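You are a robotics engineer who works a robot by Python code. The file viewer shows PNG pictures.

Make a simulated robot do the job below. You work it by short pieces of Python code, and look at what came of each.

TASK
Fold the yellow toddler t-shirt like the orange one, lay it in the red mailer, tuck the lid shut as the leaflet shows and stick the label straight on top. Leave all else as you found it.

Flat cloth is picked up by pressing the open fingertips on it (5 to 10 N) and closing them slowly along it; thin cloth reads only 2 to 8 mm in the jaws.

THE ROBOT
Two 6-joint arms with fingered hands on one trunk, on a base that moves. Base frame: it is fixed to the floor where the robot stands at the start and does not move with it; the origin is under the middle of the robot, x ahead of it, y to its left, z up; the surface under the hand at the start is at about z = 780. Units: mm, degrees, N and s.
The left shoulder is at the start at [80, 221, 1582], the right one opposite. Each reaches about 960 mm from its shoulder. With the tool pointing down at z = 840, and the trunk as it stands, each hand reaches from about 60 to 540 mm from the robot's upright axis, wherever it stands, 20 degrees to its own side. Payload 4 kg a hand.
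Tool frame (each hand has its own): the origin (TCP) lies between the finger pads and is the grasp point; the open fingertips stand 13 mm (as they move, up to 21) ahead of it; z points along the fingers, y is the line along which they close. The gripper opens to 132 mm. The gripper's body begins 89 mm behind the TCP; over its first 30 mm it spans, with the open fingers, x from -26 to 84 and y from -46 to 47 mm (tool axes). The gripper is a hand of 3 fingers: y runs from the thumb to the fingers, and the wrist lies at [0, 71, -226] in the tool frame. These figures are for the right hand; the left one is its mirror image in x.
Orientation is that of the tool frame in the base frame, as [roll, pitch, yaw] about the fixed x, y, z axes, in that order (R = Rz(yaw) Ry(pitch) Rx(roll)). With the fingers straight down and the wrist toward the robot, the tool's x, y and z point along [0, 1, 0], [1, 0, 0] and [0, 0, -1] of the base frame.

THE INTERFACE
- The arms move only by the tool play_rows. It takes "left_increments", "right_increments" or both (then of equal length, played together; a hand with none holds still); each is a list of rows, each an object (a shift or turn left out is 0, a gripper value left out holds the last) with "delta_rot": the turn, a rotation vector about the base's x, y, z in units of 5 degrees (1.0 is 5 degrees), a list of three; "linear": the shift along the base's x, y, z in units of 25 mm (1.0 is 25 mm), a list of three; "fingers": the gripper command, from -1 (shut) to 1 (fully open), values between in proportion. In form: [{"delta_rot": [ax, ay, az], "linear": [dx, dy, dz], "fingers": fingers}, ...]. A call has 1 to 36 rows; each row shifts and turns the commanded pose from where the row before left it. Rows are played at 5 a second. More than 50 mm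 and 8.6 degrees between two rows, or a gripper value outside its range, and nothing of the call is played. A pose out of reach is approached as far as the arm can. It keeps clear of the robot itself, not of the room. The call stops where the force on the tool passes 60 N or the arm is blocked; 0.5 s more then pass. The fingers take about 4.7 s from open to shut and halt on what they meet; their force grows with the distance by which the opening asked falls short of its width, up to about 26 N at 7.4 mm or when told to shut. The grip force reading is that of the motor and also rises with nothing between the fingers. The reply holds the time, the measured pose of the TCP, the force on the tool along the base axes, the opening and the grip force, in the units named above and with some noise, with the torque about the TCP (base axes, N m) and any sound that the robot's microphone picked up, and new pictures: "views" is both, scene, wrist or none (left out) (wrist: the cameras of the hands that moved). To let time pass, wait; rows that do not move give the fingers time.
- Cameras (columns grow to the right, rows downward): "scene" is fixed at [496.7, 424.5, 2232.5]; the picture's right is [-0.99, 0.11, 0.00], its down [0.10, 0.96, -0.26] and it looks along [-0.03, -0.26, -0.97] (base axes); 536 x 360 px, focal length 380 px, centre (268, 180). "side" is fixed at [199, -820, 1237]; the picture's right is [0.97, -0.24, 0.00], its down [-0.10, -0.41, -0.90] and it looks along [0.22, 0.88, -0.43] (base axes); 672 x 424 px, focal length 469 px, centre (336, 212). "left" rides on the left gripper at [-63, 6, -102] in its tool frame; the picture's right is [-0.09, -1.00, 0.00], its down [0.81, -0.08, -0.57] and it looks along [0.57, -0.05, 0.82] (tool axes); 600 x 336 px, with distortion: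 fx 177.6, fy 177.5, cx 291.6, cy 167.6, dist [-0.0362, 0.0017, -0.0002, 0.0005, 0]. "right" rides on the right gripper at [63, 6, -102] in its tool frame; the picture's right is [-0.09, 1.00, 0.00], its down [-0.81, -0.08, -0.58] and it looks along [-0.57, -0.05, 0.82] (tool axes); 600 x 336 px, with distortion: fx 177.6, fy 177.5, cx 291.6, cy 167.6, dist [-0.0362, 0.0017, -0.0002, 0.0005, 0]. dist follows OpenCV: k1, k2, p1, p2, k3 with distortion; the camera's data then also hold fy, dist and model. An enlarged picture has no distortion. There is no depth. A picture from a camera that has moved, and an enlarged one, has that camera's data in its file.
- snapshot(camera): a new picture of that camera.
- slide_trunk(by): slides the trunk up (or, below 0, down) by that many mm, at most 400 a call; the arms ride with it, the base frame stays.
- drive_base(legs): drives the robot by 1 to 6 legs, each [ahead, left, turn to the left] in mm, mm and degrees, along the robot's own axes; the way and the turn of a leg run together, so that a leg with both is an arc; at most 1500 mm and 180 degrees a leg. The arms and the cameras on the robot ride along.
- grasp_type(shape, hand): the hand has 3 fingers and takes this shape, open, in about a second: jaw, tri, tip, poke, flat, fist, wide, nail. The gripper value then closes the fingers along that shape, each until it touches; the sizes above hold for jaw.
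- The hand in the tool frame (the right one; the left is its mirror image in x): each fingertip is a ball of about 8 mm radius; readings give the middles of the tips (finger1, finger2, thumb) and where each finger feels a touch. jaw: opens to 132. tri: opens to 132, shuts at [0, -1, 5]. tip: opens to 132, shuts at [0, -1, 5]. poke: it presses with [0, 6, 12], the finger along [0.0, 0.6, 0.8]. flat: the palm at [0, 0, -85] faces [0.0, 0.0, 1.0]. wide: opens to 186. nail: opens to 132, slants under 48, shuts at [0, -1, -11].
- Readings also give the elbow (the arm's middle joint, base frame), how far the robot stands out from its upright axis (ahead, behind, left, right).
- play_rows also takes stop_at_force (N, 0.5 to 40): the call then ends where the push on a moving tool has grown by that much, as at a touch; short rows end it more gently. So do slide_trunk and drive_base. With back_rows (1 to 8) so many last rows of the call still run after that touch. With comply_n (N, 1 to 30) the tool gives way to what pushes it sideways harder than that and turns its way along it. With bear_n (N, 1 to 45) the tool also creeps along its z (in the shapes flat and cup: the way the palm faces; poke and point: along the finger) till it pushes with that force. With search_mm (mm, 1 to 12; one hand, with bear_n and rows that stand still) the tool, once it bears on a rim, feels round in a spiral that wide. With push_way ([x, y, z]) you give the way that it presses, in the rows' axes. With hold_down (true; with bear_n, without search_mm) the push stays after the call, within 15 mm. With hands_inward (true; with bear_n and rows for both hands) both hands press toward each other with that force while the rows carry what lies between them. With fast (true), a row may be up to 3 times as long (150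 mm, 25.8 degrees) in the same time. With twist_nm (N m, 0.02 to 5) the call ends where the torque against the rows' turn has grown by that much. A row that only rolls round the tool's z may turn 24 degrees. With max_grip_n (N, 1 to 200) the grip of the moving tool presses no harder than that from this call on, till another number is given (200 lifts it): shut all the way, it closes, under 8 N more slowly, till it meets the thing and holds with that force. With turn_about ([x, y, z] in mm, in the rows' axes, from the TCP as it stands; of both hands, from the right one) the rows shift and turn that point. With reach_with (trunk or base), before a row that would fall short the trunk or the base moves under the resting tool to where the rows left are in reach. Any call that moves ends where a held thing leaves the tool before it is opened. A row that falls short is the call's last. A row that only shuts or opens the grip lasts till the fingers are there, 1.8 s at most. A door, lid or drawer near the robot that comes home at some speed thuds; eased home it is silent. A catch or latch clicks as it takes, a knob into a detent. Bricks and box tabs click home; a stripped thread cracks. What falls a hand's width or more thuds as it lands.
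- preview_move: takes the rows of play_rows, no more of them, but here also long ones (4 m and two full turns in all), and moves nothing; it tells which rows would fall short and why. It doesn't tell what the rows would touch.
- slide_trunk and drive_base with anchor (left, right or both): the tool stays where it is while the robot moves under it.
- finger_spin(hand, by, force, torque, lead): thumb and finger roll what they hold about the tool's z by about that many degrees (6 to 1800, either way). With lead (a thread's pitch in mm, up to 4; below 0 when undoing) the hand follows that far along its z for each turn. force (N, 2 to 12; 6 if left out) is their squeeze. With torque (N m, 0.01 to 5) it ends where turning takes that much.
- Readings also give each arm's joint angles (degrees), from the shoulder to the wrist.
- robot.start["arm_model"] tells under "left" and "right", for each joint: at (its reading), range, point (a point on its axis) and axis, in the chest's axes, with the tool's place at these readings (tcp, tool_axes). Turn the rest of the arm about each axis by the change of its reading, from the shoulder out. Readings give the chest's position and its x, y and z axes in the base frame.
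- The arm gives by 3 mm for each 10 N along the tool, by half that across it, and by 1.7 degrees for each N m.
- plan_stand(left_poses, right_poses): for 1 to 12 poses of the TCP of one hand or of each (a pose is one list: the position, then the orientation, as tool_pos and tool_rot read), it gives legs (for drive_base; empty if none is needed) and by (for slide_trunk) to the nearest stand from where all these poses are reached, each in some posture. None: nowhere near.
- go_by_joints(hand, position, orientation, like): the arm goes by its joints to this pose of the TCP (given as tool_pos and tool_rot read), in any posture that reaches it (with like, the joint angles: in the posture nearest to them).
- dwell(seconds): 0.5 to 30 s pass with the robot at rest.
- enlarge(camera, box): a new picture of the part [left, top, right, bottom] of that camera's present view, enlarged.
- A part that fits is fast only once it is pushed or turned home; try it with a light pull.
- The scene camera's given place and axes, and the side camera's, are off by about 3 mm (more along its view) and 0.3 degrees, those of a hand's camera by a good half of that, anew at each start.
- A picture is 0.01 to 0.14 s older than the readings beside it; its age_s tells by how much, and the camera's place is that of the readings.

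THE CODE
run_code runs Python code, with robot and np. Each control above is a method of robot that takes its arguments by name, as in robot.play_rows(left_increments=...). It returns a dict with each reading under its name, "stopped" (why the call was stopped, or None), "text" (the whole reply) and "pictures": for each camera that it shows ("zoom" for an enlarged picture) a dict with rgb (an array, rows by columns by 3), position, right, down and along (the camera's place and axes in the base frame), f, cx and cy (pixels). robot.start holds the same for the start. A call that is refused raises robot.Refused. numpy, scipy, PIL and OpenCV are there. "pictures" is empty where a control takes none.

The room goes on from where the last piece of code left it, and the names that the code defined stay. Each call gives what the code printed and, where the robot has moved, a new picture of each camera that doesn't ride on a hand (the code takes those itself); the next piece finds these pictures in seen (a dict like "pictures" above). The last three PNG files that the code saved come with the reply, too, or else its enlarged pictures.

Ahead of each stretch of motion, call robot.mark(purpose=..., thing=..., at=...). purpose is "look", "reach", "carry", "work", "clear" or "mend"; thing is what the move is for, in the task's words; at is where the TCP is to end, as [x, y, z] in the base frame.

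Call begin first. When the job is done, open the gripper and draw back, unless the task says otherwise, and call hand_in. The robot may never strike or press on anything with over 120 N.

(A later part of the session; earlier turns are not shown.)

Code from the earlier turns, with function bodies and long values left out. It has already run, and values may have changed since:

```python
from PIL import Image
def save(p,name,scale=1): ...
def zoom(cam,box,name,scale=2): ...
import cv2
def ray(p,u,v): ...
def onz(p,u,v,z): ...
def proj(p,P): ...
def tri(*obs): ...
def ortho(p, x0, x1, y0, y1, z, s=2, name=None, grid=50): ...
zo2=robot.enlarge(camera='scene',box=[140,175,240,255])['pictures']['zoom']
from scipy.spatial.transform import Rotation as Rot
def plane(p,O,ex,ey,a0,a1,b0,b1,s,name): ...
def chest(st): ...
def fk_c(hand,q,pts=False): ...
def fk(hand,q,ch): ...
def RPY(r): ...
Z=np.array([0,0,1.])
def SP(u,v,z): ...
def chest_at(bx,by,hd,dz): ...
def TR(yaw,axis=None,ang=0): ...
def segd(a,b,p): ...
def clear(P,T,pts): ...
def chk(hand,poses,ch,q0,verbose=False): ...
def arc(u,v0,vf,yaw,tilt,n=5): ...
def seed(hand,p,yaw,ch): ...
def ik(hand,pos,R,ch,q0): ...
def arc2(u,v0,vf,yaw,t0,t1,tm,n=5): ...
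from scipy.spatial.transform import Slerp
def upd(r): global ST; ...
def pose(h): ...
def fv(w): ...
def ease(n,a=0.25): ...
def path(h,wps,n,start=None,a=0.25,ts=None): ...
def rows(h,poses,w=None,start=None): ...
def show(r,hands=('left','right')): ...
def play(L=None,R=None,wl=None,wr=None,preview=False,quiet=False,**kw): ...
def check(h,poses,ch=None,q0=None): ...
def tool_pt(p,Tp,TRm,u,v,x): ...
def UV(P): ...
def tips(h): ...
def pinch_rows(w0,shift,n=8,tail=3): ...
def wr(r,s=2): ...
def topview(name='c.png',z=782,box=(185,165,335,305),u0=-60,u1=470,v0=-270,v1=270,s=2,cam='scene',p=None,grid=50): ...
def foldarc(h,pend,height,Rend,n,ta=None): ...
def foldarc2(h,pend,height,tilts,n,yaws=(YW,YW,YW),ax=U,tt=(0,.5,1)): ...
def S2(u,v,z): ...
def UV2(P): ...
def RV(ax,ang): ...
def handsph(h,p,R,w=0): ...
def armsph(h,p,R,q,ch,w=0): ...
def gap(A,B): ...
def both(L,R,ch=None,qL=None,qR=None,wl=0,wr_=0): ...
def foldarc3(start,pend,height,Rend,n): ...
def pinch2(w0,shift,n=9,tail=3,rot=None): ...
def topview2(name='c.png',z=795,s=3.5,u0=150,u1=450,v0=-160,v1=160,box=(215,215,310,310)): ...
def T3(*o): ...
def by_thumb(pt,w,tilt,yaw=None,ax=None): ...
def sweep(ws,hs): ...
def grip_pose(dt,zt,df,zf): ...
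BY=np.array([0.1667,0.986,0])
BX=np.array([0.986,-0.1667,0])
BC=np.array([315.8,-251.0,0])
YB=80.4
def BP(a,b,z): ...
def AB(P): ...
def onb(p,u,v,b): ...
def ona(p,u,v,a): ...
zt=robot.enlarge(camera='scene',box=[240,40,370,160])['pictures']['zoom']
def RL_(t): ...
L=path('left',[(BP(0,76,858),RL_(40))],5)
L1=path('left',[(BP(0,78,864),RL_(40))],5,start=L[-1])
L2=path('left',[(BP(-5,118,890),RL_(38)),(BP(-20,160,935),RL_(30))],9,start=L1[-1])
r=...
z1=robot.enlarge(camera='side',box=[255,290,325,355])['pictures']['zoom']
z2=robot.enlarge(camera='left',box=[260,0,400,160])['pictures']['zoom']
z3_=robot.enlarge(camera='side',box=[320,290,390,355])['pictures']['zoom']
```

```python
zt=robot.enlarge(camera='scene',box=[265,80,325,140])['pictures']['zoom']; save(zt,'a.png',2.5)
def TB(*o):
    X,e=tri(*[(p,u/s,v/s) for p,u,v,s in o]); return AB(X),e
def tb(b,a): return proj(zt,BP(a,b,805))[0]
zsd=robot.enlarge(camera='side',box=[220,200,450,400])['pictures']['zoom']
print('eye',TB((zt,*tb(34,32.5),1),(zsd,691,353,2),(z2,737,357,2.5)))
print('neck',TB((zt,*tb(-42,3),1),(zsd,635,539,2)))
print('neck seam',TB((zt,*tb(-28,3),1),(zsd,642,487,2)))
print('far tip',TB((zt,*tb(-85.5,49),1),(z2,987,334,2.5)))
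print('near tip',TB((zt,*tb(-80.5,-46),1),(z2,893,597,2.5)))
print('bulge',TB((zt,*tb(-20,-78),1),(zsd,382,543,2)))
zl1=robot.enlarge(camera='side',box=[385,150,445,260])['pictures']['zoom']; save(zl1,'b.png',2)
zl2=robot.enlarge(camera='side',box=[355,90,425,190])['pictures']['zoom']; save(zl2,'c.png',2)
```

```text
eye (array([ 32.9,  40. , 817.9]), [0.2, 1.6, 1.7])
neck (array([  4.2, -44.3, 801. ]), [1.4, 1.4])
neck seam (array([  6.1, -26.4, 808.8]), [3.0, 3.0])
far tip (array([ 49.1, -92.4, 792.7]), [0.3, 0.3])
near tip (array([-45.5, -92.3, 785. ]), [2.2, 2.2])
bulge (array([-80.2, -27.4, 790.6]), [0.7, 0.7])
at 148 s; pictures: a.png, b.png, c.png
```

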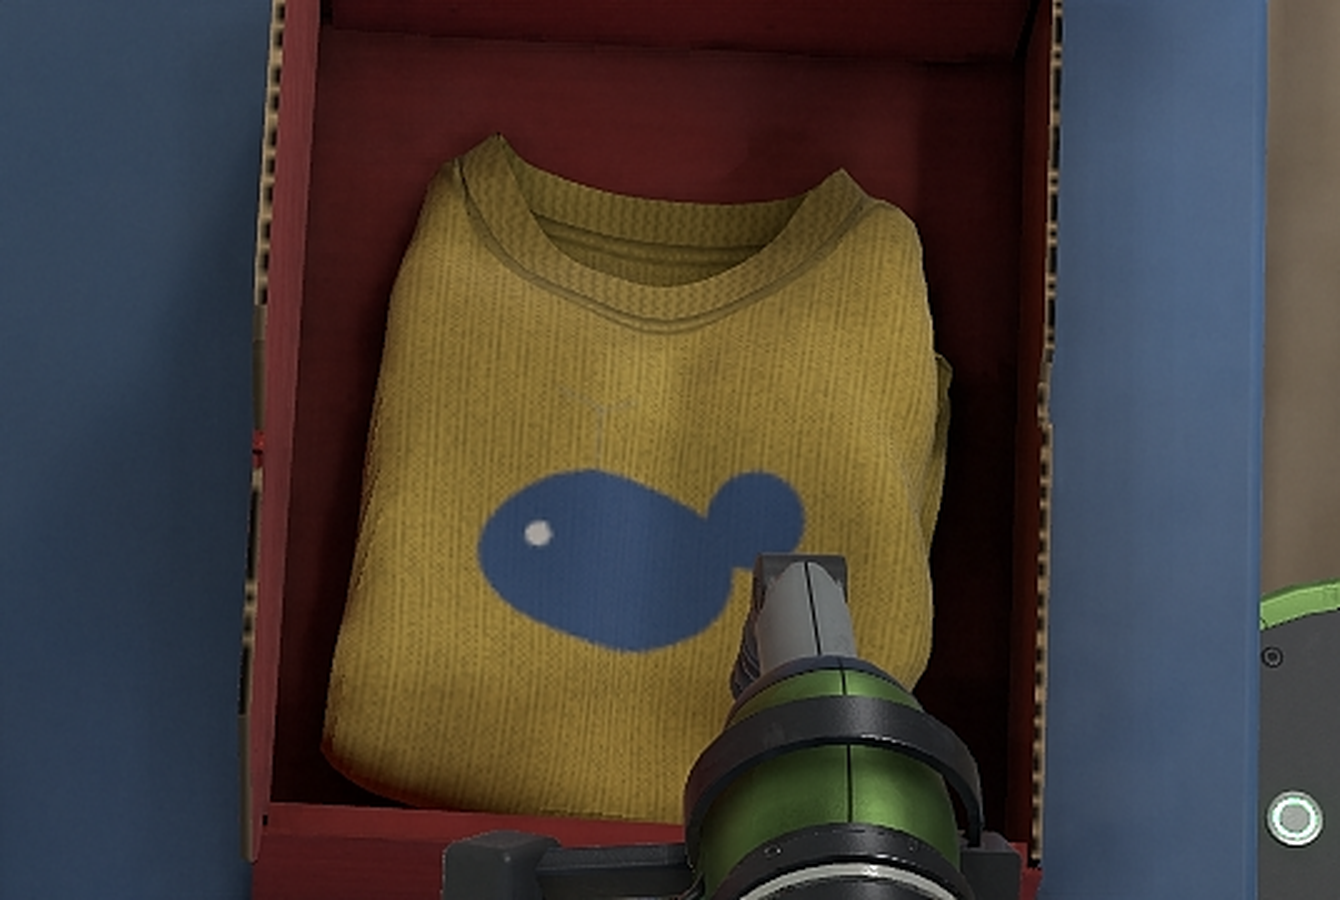

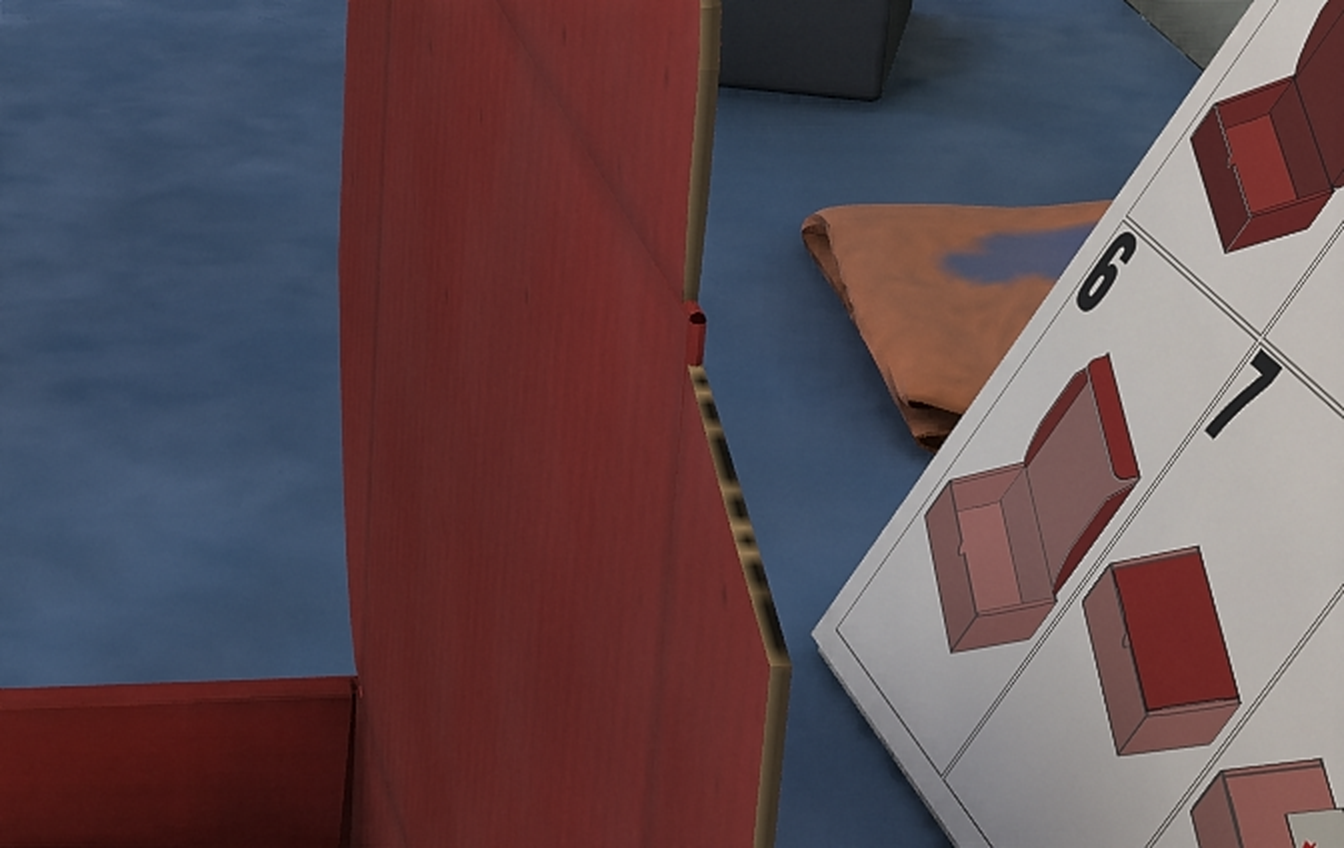

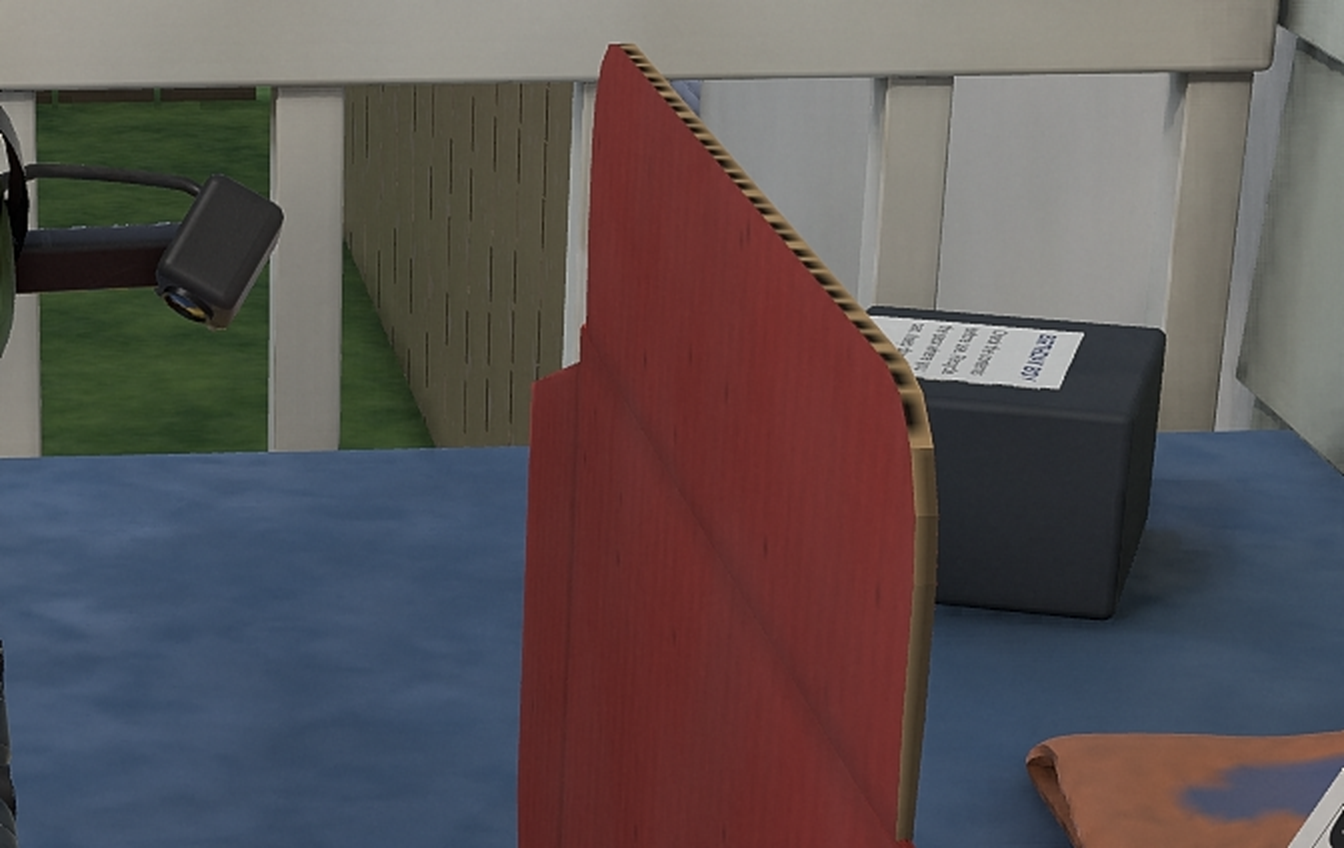

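```python
z4=robot.enlarge(camera='side',box=[262,245,382,305])['pictures']['zoom']; save(z4,'a.png',2)
print('far corner',TB((zt,322,745,2.5),(zsd,815,278,2)),TB((zt,322,745,2.5),(z2,535,26,2.5)))
for z in (795,805,815):
    print(z,'scene',[AB(onz(zt,u/2.5,v/2.5,z)).round() for u,v in ((325,755),(360,783),(410,802))],'side',[AB(onz(zsd,u/2,v/2,z)).round() for u,v in ((435,275),(560,287),(650,278),(790,268))])
zo3=robot.enlarge(camera='scene',box=[150,180,220,250])['pictures']['zoom']
P=[onz(zo3,*proj(zo2,[x,y,795])[0],795) for x,y in ((811,38),)]
save(zo3,'b.png',2)
```

```text
far corner (array([ 86.8, 101.9, 809.8]), [0.0, 0.0]) (array([ 87.1, 105.3, 816.2]), [0.7, 0.7])
795 scene [array([ 86.,  99., 795.]), array([ 76., 106., 795.]), array([ 62., 111., 795.])] side [array([-68., 140., 795.]), array([-16., 126., 795.]), array([ 22., 131., 795.]), array([ 81., 134., 795.])]
805 scene [array([ 86., 103., 805.]), array([ 76., 110., 805.]), array([ 62., 115., 805.])] side [array([-67., 123., 805.]), array([-16., 110., 805.]), array([ 21., 115., 805.]), array([ 79., 118., 805.])]
815 scene [array([ 86., 107., 815.]), array([ 76., 114., 815.]), array([ 62., 119., 815.])] side [array([-66., 107., 815.]), array([-16.,  94., 815.]), array([ 20.,  99., 815.]), array([ 76., 102., 815.])]
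at 148 s; pictures: a.png, b.png
```

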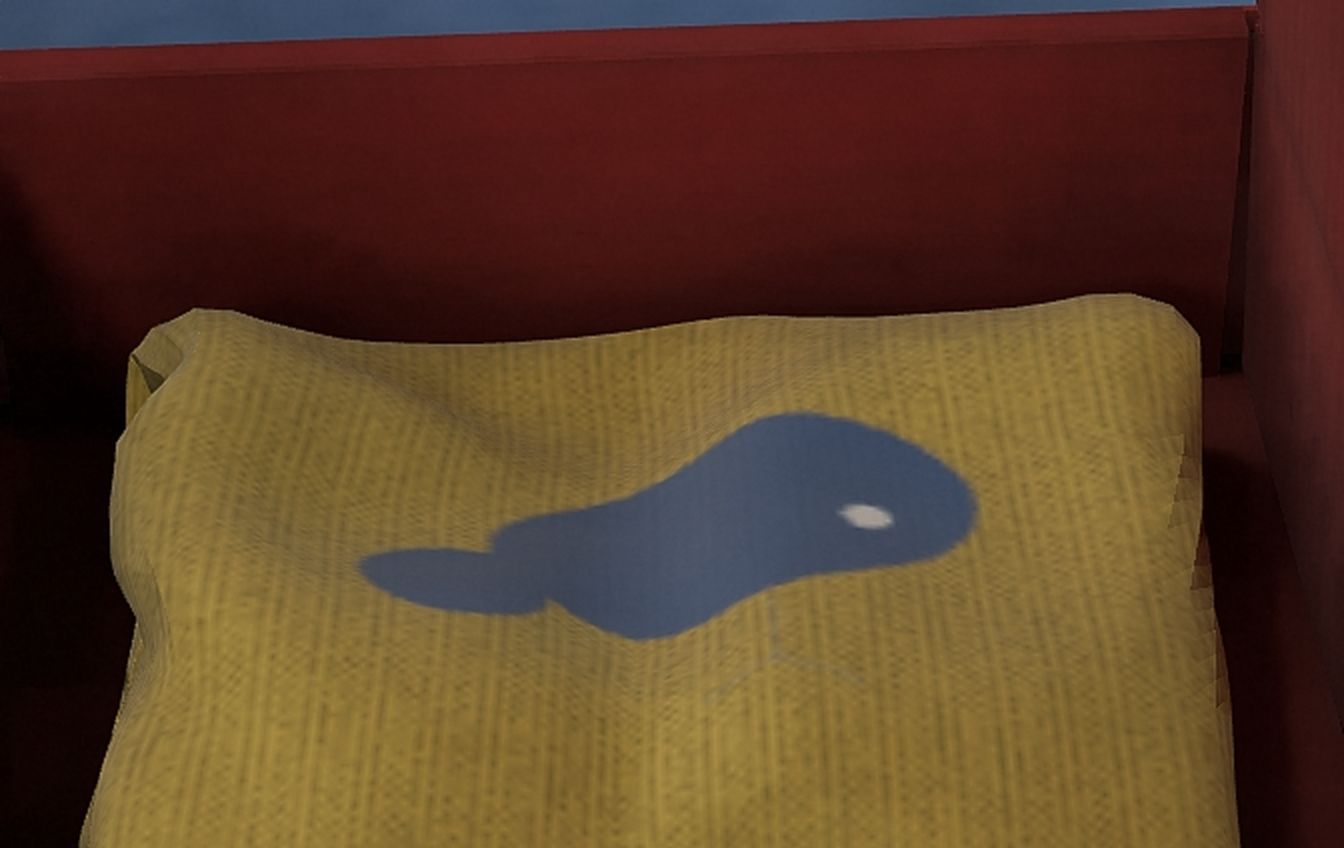

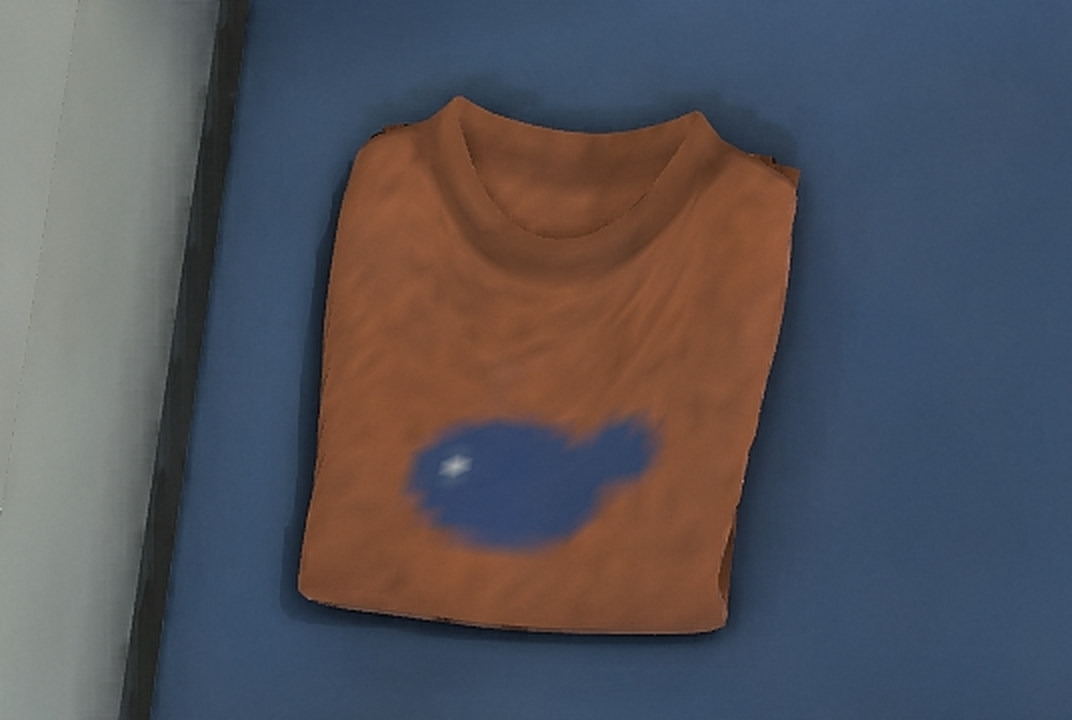

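```python
zt=robot.enlarge(camera='scene',box=[240,30,330,150])['pictures']['zoom']
def tb(b,a): return proj(zt,BP(a,b,805))[0]
print('L flap outer top',TB((zt,*tb(92,109),1),(zl2,532,383,2)))
print('L flap inner top',TB((zt,*tb(22,110),1),(zl2,582,363,2)))
print('crease L',TB((zt,*tb(10,110),1),(zl2,585,325,2)))
print('tuck top L',TB((zt,*tb(-33,112),1),(zl2,620,44,2)))
for n,(p,u,v) in dict(Rflap_outer=(zl1,780,665),Rflap_inner=(zl1,696,367),Rcrease=(zl1,695,305),Rflap_fullwidth=(zsd,1043,458),Rflap_root=(zsd,980,600),tuckR=(zl2,922,447)).items():
    print(n,[AB(ona(p,u/2,v/2,a)).round(1) for a in (100,101.5,103)])
print('inner wall L',AB(onz(z4,30/2,78/2,843)),AB(onz(z4,1245/2,40/2,843)),'R',AB(onz(zsd,285/2,633/2,843)),AB(onz(zsd,965/2,598/2,843)))
pr=robot.snapshot(camera='right')['pictures']['right']; save(pr,'a.png',2)
save(zt,'b.png',2.5)
```

```text
L flap outer top (array([ 101.1,  181.7, 1016.7]), [1.4, 1.4])
L flap inner top (array([ 101.9,  130.7, 1035.1]), [1.0, 1.0])
crease L (array([ 101.4,  124.9, 1043.8]), [1.2, 1.2])
tuck top L (array([ 102.6,  115.7, 1096.4]), [0.1, 0.1])
Rflap_outer [array([ 100. , -185.3, 1020.3]), array([ 101.5, -180.4, 1017.6]), array([ 103. , -175.4, 1014.9])]
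Rflap_inner [array([ 100. , -133.5, 1038.9]), array([ 101.5, -127.9, 1036.5]), array([ 103. , -122.4, 1034. ])]
Rcrease [array([ 100. , -130.4, 1046.8]), array([ 101.5, -124.8, 1044.5]), array([ 103. , -119.2, 1042.1])]
Rflap_fullwidth [array([ 100. , -186.7,  935.7]), array([ 101.5, -181.8,  931.9]), array([ 103. , -176.9,  928.2])]
Rflap_root [array([ 100. , -139.4,  850.4]), array([ 101.5, -133.9,  845.6]), array([ 103. , -128.4,  840.7])]
tuckR [array([ 100. , -121.5, 1095.3]), array([ 101.5, -115.7, 1093.5]), array([ 103. , -110. , 1091.8])]
inner wall L [-90.3 131.2 843. ] [ 97.4 129.3 843. ] R [ -99.2 -130.   843. ] [  98.1 -129.8  843. ]
at 148 s; pictures: a.png, b.png
```

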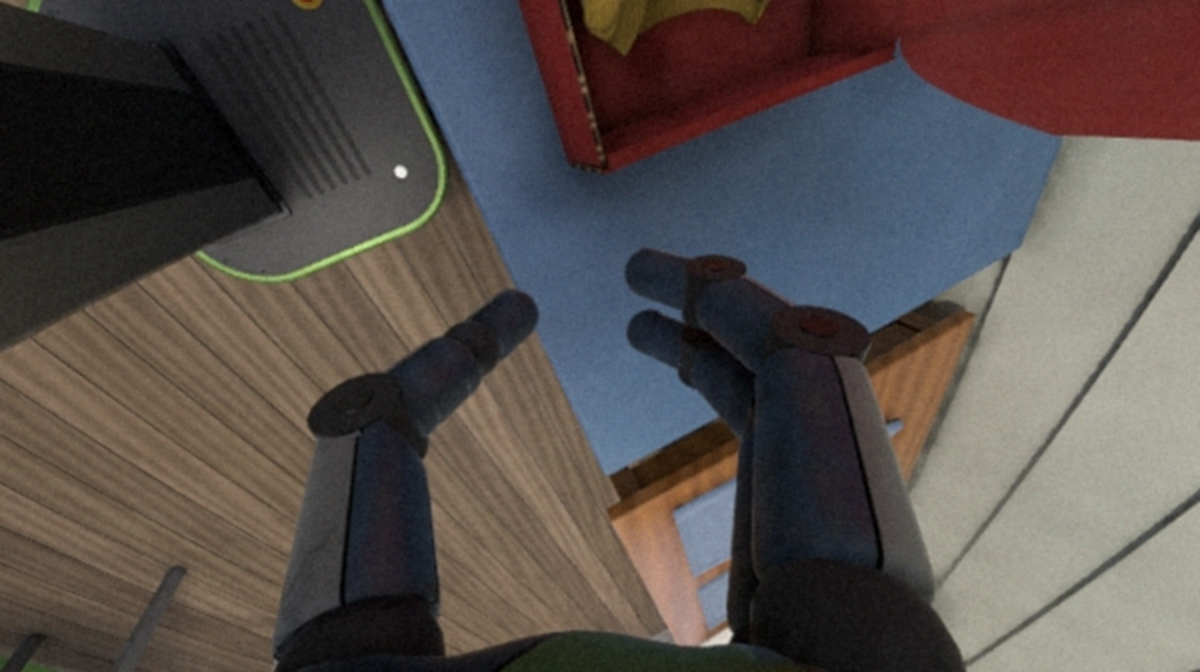

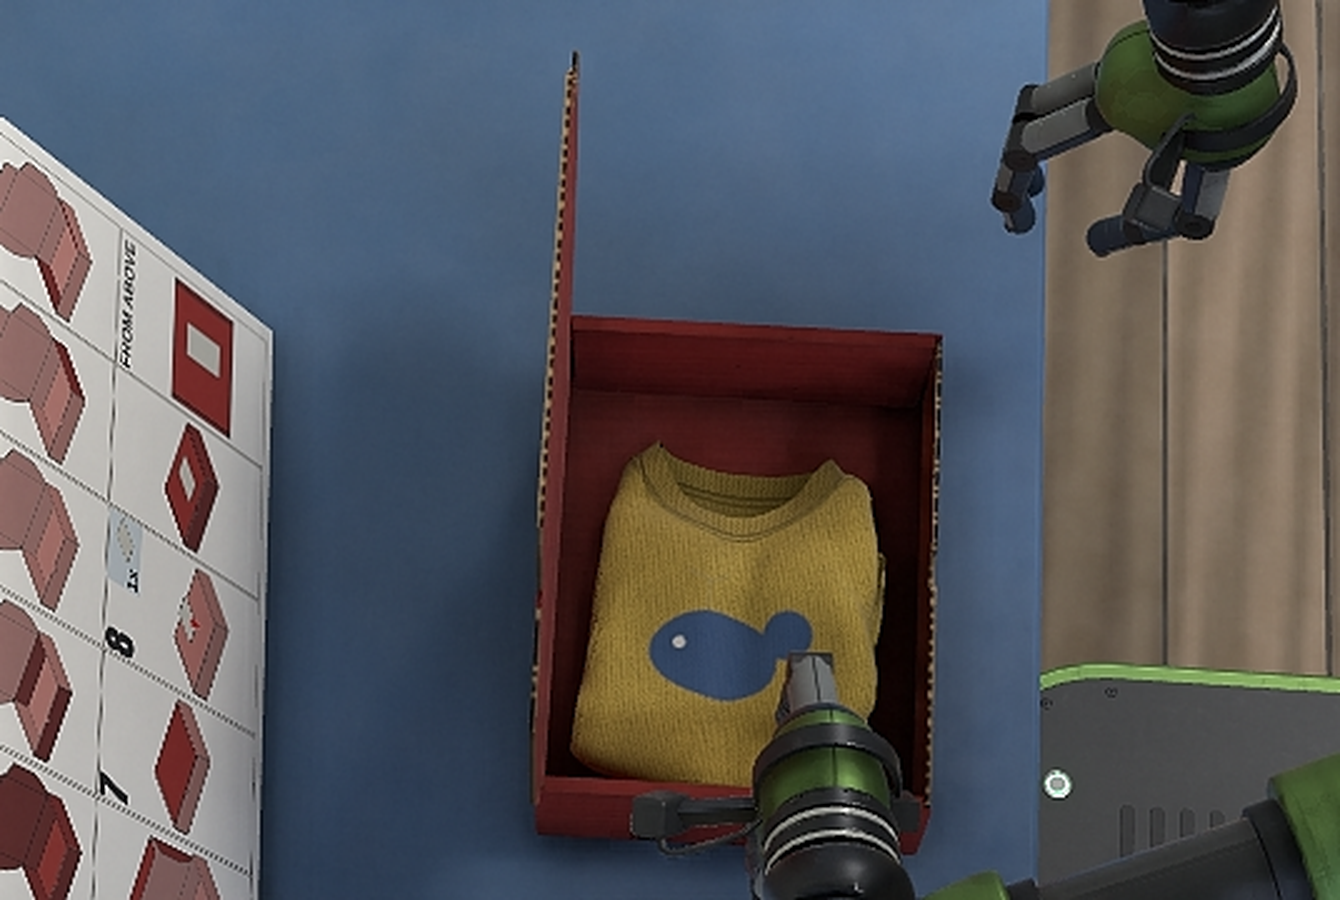

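```python
HA,HZ=101.5,843.
def lidpt(s,b,n,al=90):
    a=np.radians(al); return BP(HA-s*np.cos(a)-n*np.sin(a),b,HZ+s*np.sin(a)-n*np.cos(a))
def side_pose(h,F,T,s=135,pitch=30,al=90):
    """F,T: (b,n) of lower finger and thumb; lid frame"""
    sg=1 if h=='left' else -1; a=np.radians(al)
    es=-np.cos(a)*BX+np.sin(a)*Z; en=-np.sin(a)*BX-np.cos(a)*Z; eb=sg*BY
    F=np.array(F,float);T=np.array(T,float); d=F-T; p=np.radians(pitch); off=12*np.sin(p)-np.cos(p)
    dist=np.sqrt(d@d-off**2); g=np.arctan2(d[1],d[0])-np.arctan2(off,dist); w=dist-17
    y=np.cos(g)*eb+np.sin(g)*en; fw=np.sin(g)*eb-np.cos(g)*en; z=np.cos(p)*fw-np.sin(p)*es
    R=np.stack([np.cross(y,z),y,z],1)
    th=lidpt(s,sg*T[0],T[1],al); return (th-R@np.array([0,-(w/2+9),4]),R),w
def Ff(phi,rf=42,c=9.5):
    f=np.radians(phi); return np.array([127+rf*np.cos(f)+c*np.sin(f),rf*np.sin(f)-c*np.cos(f)])
def Tf(phi): return np.array([np.interp(phi,[0,30,60,90,115,140],[112,112,104,84,62,46]),np.interp(phi,[0,60,90,115,140],[10,10.5,20,34,34])])
def approach(h):
    return [side_pose(h,(200,40),(143,70))[0],side_pose(h,(196,-15),(139,15))[0],side_pose(h,(170,-15),(113,15))[0]]
print([round(side_pose('left',Ff(f),Tf(f))[1],1) for f in (0,30,60,90,115,140)],side_pose('left',(170,-15),(113,15))[1])
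A_L,A_R=approach('left'),approach('right')
L=path('left',A_L[:1],18); R=path('right',[(BP(-60,-185,965),Slerp([0,1],Rot.from_matrix([pose('right')[1],A_R[0][1]]))(0.55).as_matrix())]+A_R[:1],18)
QL,QR=both(L,R,wl=46,wr_=46); print(QL[-1],QR[-1])
L2=path('left',A_L[1:],10,start=L[-1]); R2=path('right',A_R[1:],10,start=R[-1])
QL,QR=both(L2,R2,qL=QL[-1],qR=QR[-1],wl=46,wr_=46)
ph=np.arange(0,141,10)
L3=[side_pose('left',Ff(f),Tf(f))[0] for f in ph]; R3=[side_pose('right',Ff(f),Tf(f))[0] for f in ph]
QL,QR=both(L3,R3,qL=QL[-1],qR=QR[-1],wl=40,wr_=40); print(QL[:,4:].round().T,QR[:,4:].round().T)
r=play(L+L2,R+R2,46,46,preview=True)
```

```text
[np.float64(43.0), np.float64(38.9), np.float64(39.1), np.float64(39.7), np.float64(39.2), np.float64(37.7)] 47.20780563798621
left err 0.0 lidclear 62 min [  20.  -14.    0.   85.   65. -100.    5.] max [ 23.  -8.   0.  92.  67. -93.  68.] maxstep 5.0
right err 0.0 lidclear 64 min [ -12.  -31.    0.   88.   12. -105.    2.] max [ 27. -11.   0. 116.  65. -96.  23.] maxstep 6.0
gap (242, 7, 1) 0
[ 23.2 -13.4   0.   89.9  66.  -93.    4.5] [ 25.5 -11.5   0.   88.3  65.  -96.3   3.4]
left err 0.0 lidclear 2 min [ 14. -13.   0.  83.  66. -93.   5.] max [ 23.  -6.   0.  89.  68. -85.   8.] maxstep 2.0
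right err 0.0 lidclear 4 min [ 17. -11.   0.  81.  65. -96.   4.] max [ 25.  -4.   0.  88.  67. -88.   7.] maxstep 2.0
gap (211, 10, 10) 9
left err 0.0 lidclear 10 min [-29. -22.   0.  88. -22. -75.  12.] max [ 11. -11.   0.  96.  73.  -8. 134.] maxstep 48.0
right err 0.0 lidclear 11 min [-25. -22.   0.  87.  15. -78.  11.] max [ 14. -10.   0.  97.  72.  -8.  95.] maxstep 36.0
gap (27, 7, 7) 14
[[ 70.  71.  72.  73.  71.  62.  24.  -2. -19. -22.  23.  58.  66.  69.
   71.]
 [-75. -65. -54. -42. -29. -17.  -8.  -8.  -8.  -8.  -8. -14. -20. -24.
  -30.]
 [ 12.  15.  19.  23.  30.  43.  85. 113. 130. 134.  86.  48.  38.  34.
   29.]] [[ 69.  71.  72.  72.  72.  67.  48.  33.  19.  15.  49.  66.  70.  71.
   72.]
 [-78. -69. -59. -47. -34. -22. -12.  -9.  -8.  -8. -11. -19. -25. -29.
  -35.]
 [ 11.  14.  17.  21.  27.  36.  59.  76.  91.  95.  59.  39.  32.  29.
   26.]]
every row is in reach
left fingertips at the last pose, as now bent (base frame): [[464.0, -116.0, 987.0], [455.0, -108.0, 967.0], [424.0, -150.0, 978.0]]
right fingertips at the last pose, as now bent (base frame): [[410.0, -426.0, 988.0], [399.0, -431.0, 967.0], [385.0, -385.0, 978.0]]
at 148 s; pictures: scene, side
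```

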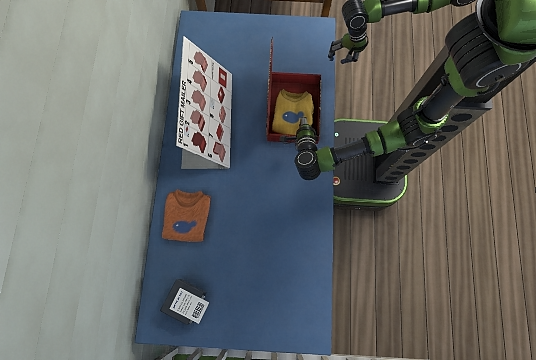

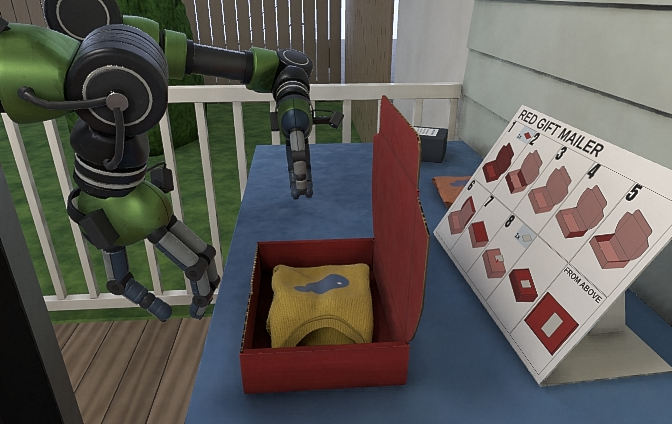

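```python
robot.mark(purpose='reach',thing='red mailer lid',at=[float(x) for x in L2[-1][0]])
Lf=path('left',A_L,28,ts=[0,.6,.83,1]); Rf=path('right',[(BP(-60,-185,965),Slerp([0,1],Rot.from_matrix([pose('right')[1],A_R[0][1]]))(0.55).as_matrix())]+A_R,28,ts=[0,.32,.6,.83,1])
both(Lf,Rf,wl=46,wr_=46)
r=play(Lf,Rf,46,46,views='wrist'); wr(r)
for h in ('left','right'): print(h,[AB(t) for t in tips(h)])
save(robot.enlarge(camera='scene',box=[235,30,335,160])['pictures']['zoom'],'c.png',2.5)
```

```text
left err 0.0 lidclear 2 min [  14.  -15.    0.   83.   65. -100.    5.] max [ 23.  -6.   0.  95.  68. -85.  68.] maxstep 6.0
right err 0.0 lidclear 4 min [ -12.  -31.    0.   81.   12. -105.    2.] max [ 26.  -4.   0. 116.  67. -88.  23.] maxstep 5.0
gap (211, 10, 10) 27
t 154.5 stopped: None
left [440.0, -127.7, 979.1] [-179.8, 59.9, 138.3] F [1.6, 0.1, 4.5] w 45.9 g 0.1
right [391.8, -408.5, 979.7] [-179.8, -60.0, 22.5] F [0.3, 1.5, -0.3] w 45.6 g 0.1
  > left joints allow a turn about the tool's z of: [190.0, -120.0]
  > right joints allow a turn about the tool's z of: [130.0, -180.0]
left [array([127.6, 163. , 987.5]), array([116.9, 168.9, 966.4]), array([ 87.4, 113.3, 976.7])]
right [array([ 127. , -163.5,  987.3]), array([ 115.7, -170. ,  966.3]), array([  86.8, -113.7,  977.9])]
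at 155 s; pictures: scene, side, a.png, b.png, c.png
```

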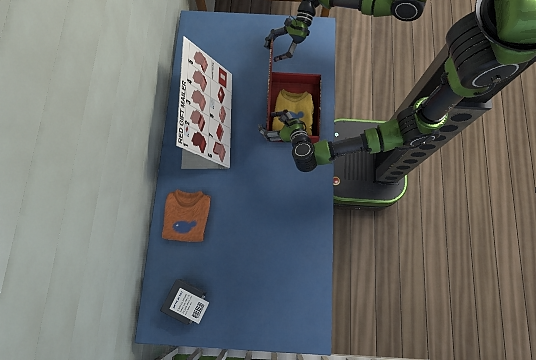

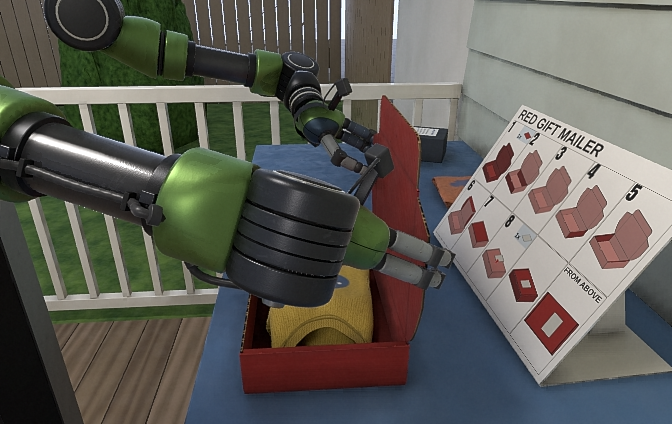

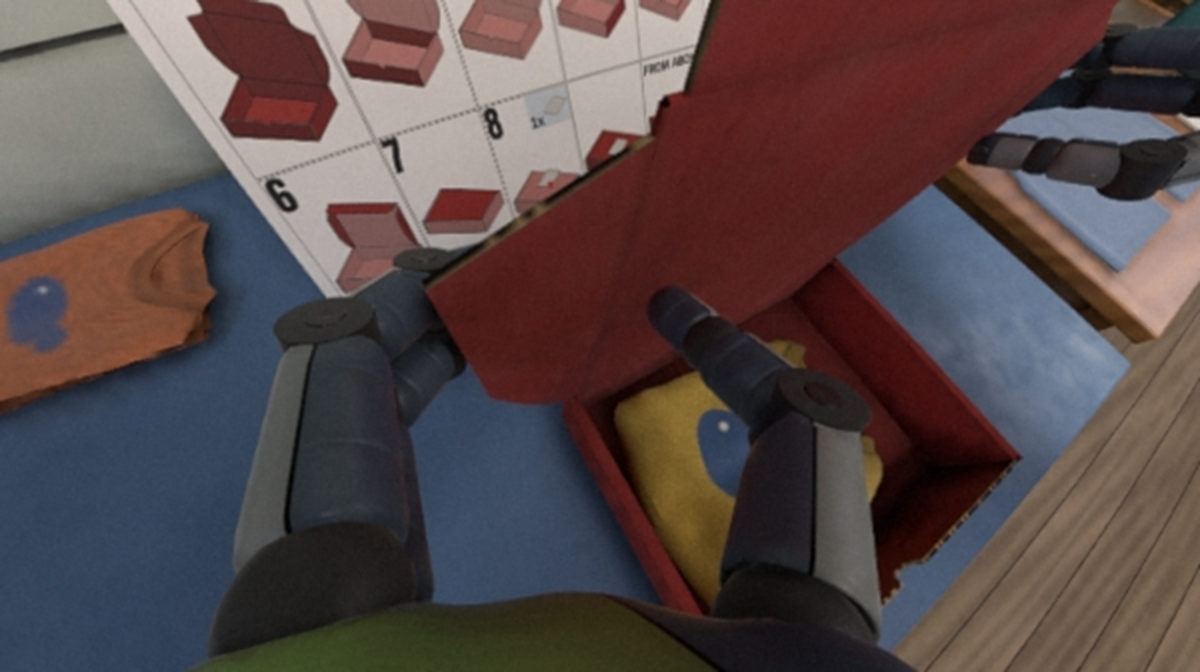

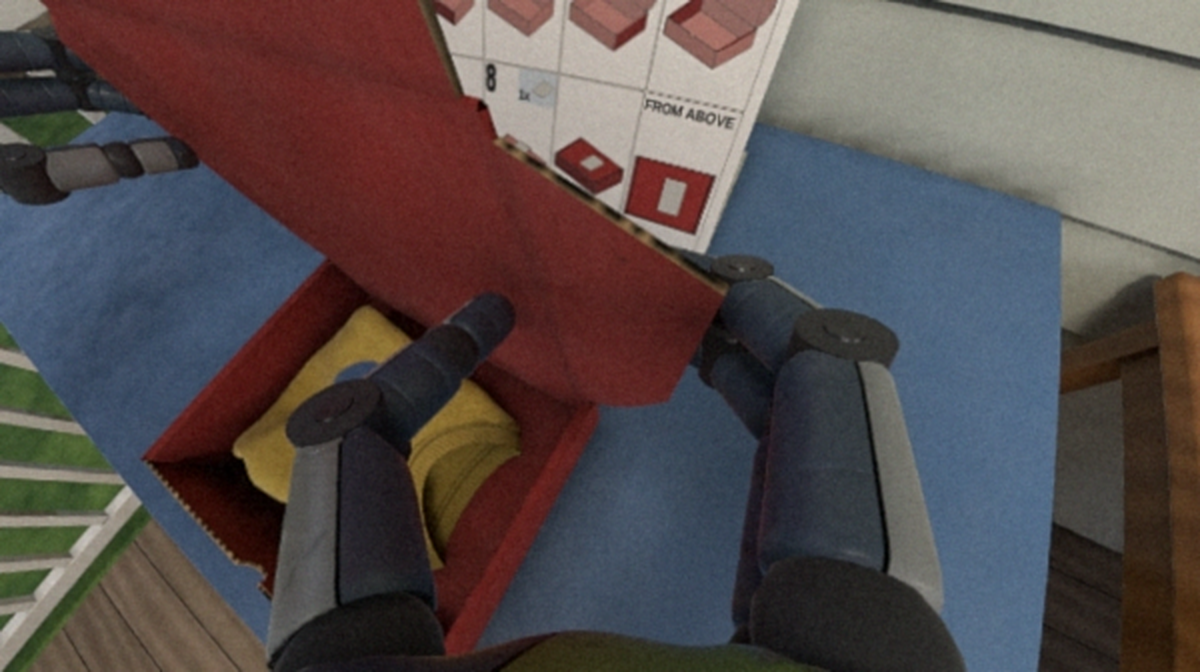

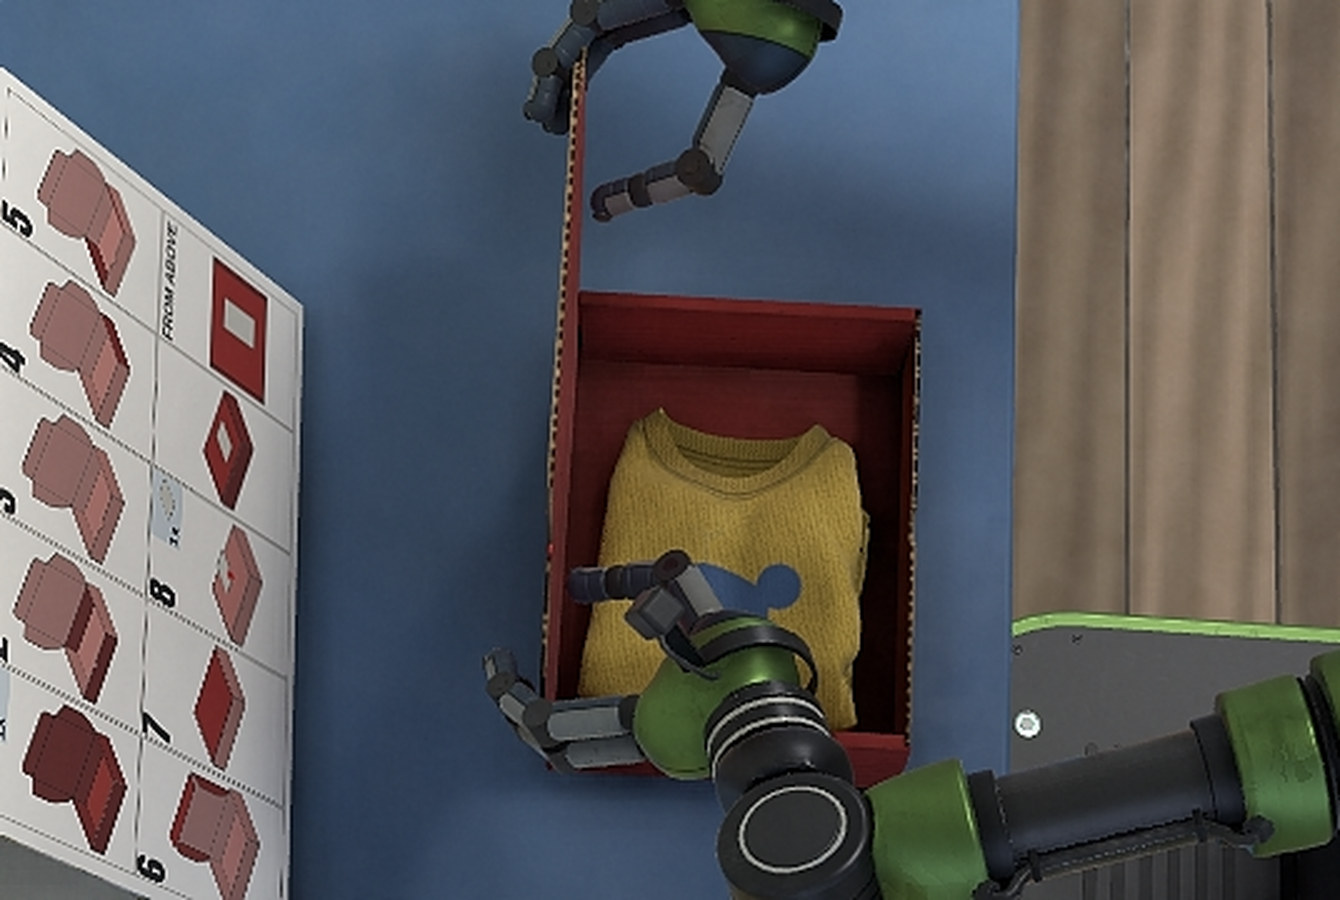

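```python
import inspect
r=robot.snapshot(camera='side'); save(r['pictures']['side'],'a.png',2)
r=robot.snapshot(camera='scene'); save(r['pictures']['scene'],'b.png',2)
print(r['text'][:1500])
```

```text
taken
at 155 s; pictures: a.png, b.png
```

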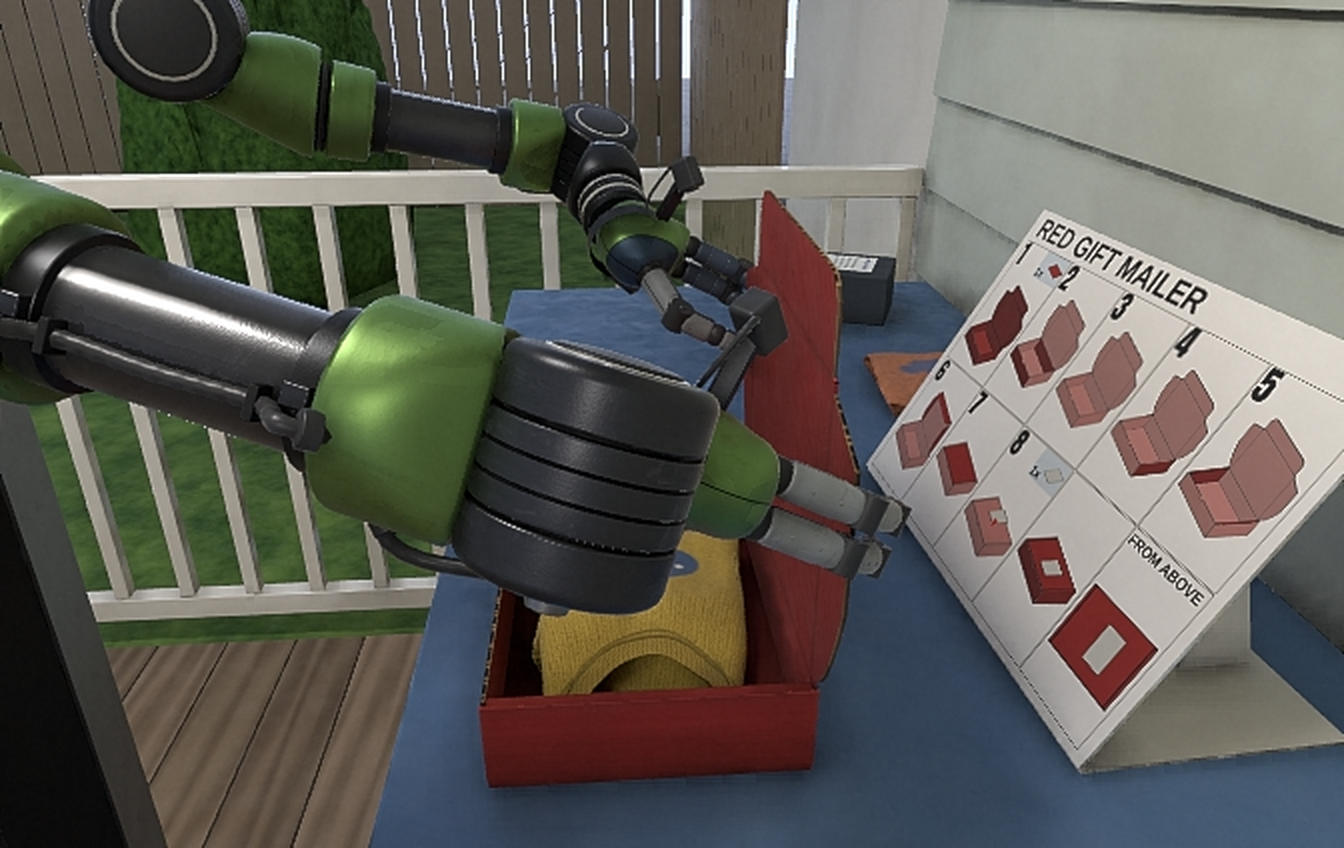

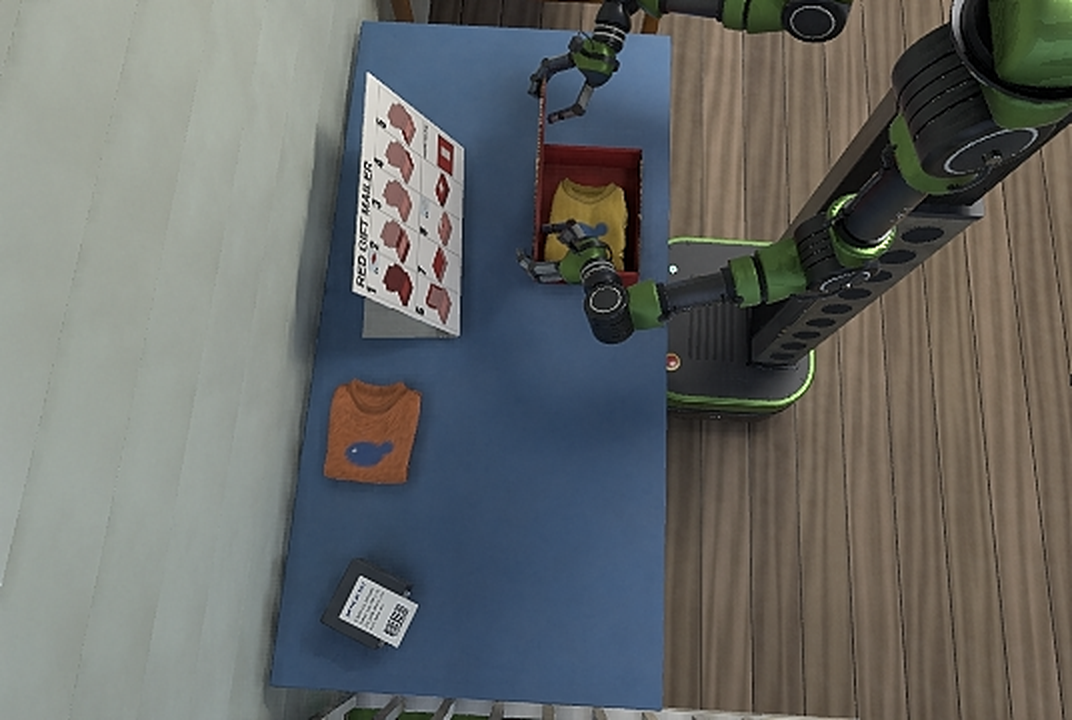

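```python
def Tf(phi): return np.array([np.interp(phi,[0,30,60,90,120,140],[110,108,97,76,52,38]),np.interp(phi,[0,60,90,120,140],[10,10.5,24,34,32])])
def pit(phi): return np.interp(phi,[0,55],[30,42])
def sweep(phis):
    out={}
    for h in ('left','right'):
        q=[side_pose(h,Ff(p),Tf(p),pitch=pit(max(p,0))) for p in phis]
        out[h]=([x[0] for x in q],[x[1] for x in q])
    return out
phis=np.r_[-2,np.linspace(4,120,18)]
S=sweep(phis)
print(np.round(S['left'][1],1))
QL,QR=both(S['left'][0],S['right'][0],wl=46,wr_=46)
print(QL.round()[::3]);print(QR.round()[::3])
def handpts(h,P,R,w):
    return {k:AB(P+R@np.array(v)).round() for k,v in dict(f1=(12,w/2+8,5),f2=(-12,w/2+8,5),th=(0,-w/2-9,4),k1=(12,42+.45*w/2,-45),k2=(-12,42+.45*w/2,-45),kt=(0,-42-.45*w/2,-45),body=(0,0,-125),cam=((-70 if h=='left' else 70),6,-102)).items()}
for i in (0,6,9,14,18): print(phis[i].round(),handpts('left',*S['left'][0][i],S['left'][1][i]))
```

```text
[45.1 44.9 44.6 44.1 43.5 43.1 44.1 44.8 45.3 45.5 46.2 46.6 46.5 46.1
 45.7 45.6 45.4 45.2 45.2]
left err 0.0 lidclear 9 min [-20. -20.   0.  88.  32. -75.  12.] max [ 11. -11.   0. 102.  70. -28.  83.] maxstep 11.0
right err 0.0 lidclear 10 min [-16. -20.   0.  87.  39. -79.  11.] max [ 14.  -9.   0. 102.  69. -31.  74.] maxstep 9.0
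gap (37, 7, 7) 18
[[ 11. -11.   0.  88.  70. -75.  12.]
 [  4. -16.   0.  95.  67. -58.  25.]
 [ -6. -19.   0.  99.  57. -41.  46.]
 [-16. -19.   0. 101.  36. -29.  77.]
 [-19. -20.   0. 102.  32. -28.  83.]
 [-20. -20.   0. 102.  37. -29.  77.]
 [-18. -20.   0. 102.  47. -36.  63.]]
[[ 14.  -9.   0.  87.  69. -79.  11.]
 [  7. -15.   0.  94.  67. -62.  23.]
 [ -2. -19.   0.  99.  59. -45.  43.]
 [-12. -19.   0. 101.  42. -33.  70.]
 [-15. -20.   0. 102.  39. -31.  74.]
 [-16. -20.   0. 102.  42. -33.  69.]
 [-14. -20.   0. 102.  50. -40.  57.]]
-2.0 {'f1': array([112., 169., 967.]), 'f2': array([123., 164., 988.]), 'th': array([ 91., 110., 978.]), 'k1': array([ 82., 206., 992.]), 'k2': array([  93.,  201., 1013.]), 'kt': array([  44.,  109., 1002.]), 'body': array([   3.,  185., 1042.]), 'cam': array([  55.,  168., 1092.])}
38.0 {'f1': array([ 83., 166., 968.]), 'f2': array([ 98., 166., 987.]), 'th': array([ 91., 105., 978.]), 'k1': array([ 43., 187., 999.]), 'k2': array([  58.,  187., 1018.]), 'kt': array([  53.,   83., 1008.]), 'body': array([ -11.,  134., 1058.]), 'cam': array([  51.,  141., 1099.])}
59.0 {'f1': array([ 71., 157., 968.]), 'f2': array([ 86., 160., 986.]), 'th': array([ 91.,  98., 978.]), 'k1': array([  30.,  170., 1002.]), 'k2': array([  45.,  174., 1020.]), 'kt': array([  60.,   70., 1011.]), 'body': array([  -9.,  108., 1064.]), 'cam': array([  52.,  128., 1101.])}
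93.0 {'f1': array([ 59., 135., 968.]), 'f2': array([ 75., 137., 986.]), 'th': array([ 77.,  74., 978.]), 'k1': array([  19.,  150., 1002.]), 'k2': array([  35.,  152., 1020.]), 'kt': array([  44.,   48., 1011.]), 'body': array([ -23.,   90., 1064.]), 'cam': array([  39.,  106., 1101.])}
120.0 {'f1': array([ 60., 114., 968.]), 'f2': array([ 76., 114., 986.]), 'th': array([ 67.,  52., 978.]), 'k1': array([  23.,  136., 1002.]), 'k2': array([  39.,  136., 1020.]), 'kt': array([  31.,   32., 1011.]), 'body': array([ -28.,   84., 1064.]), 'cam': array([  36.,   90., 1101.])}
at 155 s; pictures: none, as the robot has not moved
```

```python
robot.mark(purpose='work',thing='red mailer lid side flaps',at=[float(x) for x in S['left'][0][9][0]])
phis=np.array([-2,5,13,22,31,40,49,57,63])
S=sweep(phis)
r=play(S['left'][0],S['right'][0],wl=45,wr=45,views='wrist'); wr(r)
```

```text
t 156.9 stopped: None
left [415.4, -139.8, 981.9] [180.0, 48.3, -176.9] F [1.9, 2.1, 2.2] w 44.9 g 0.1
right [372.9, -388.4, 982.1] [179.7, -48.2, -22.1] F [-0.1, -1.2, -1.2] w 45.9 g 0.1
  > left_touch: [-, [14.5, 29.4, -0.5], [-4.9, -32.5, 14.6]]
  > right_touch: [-, [-15.0, 29.5, -2.1], [5.4, -33.3, 14.0]]
  > left joints allow a turn about the tool's z of: [320.0, -20.0]
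  > right joints allow a turn about the tool's z of: [200.0, -360.0]
at 157 s; pictures: scene, side, a.png, b.png
```

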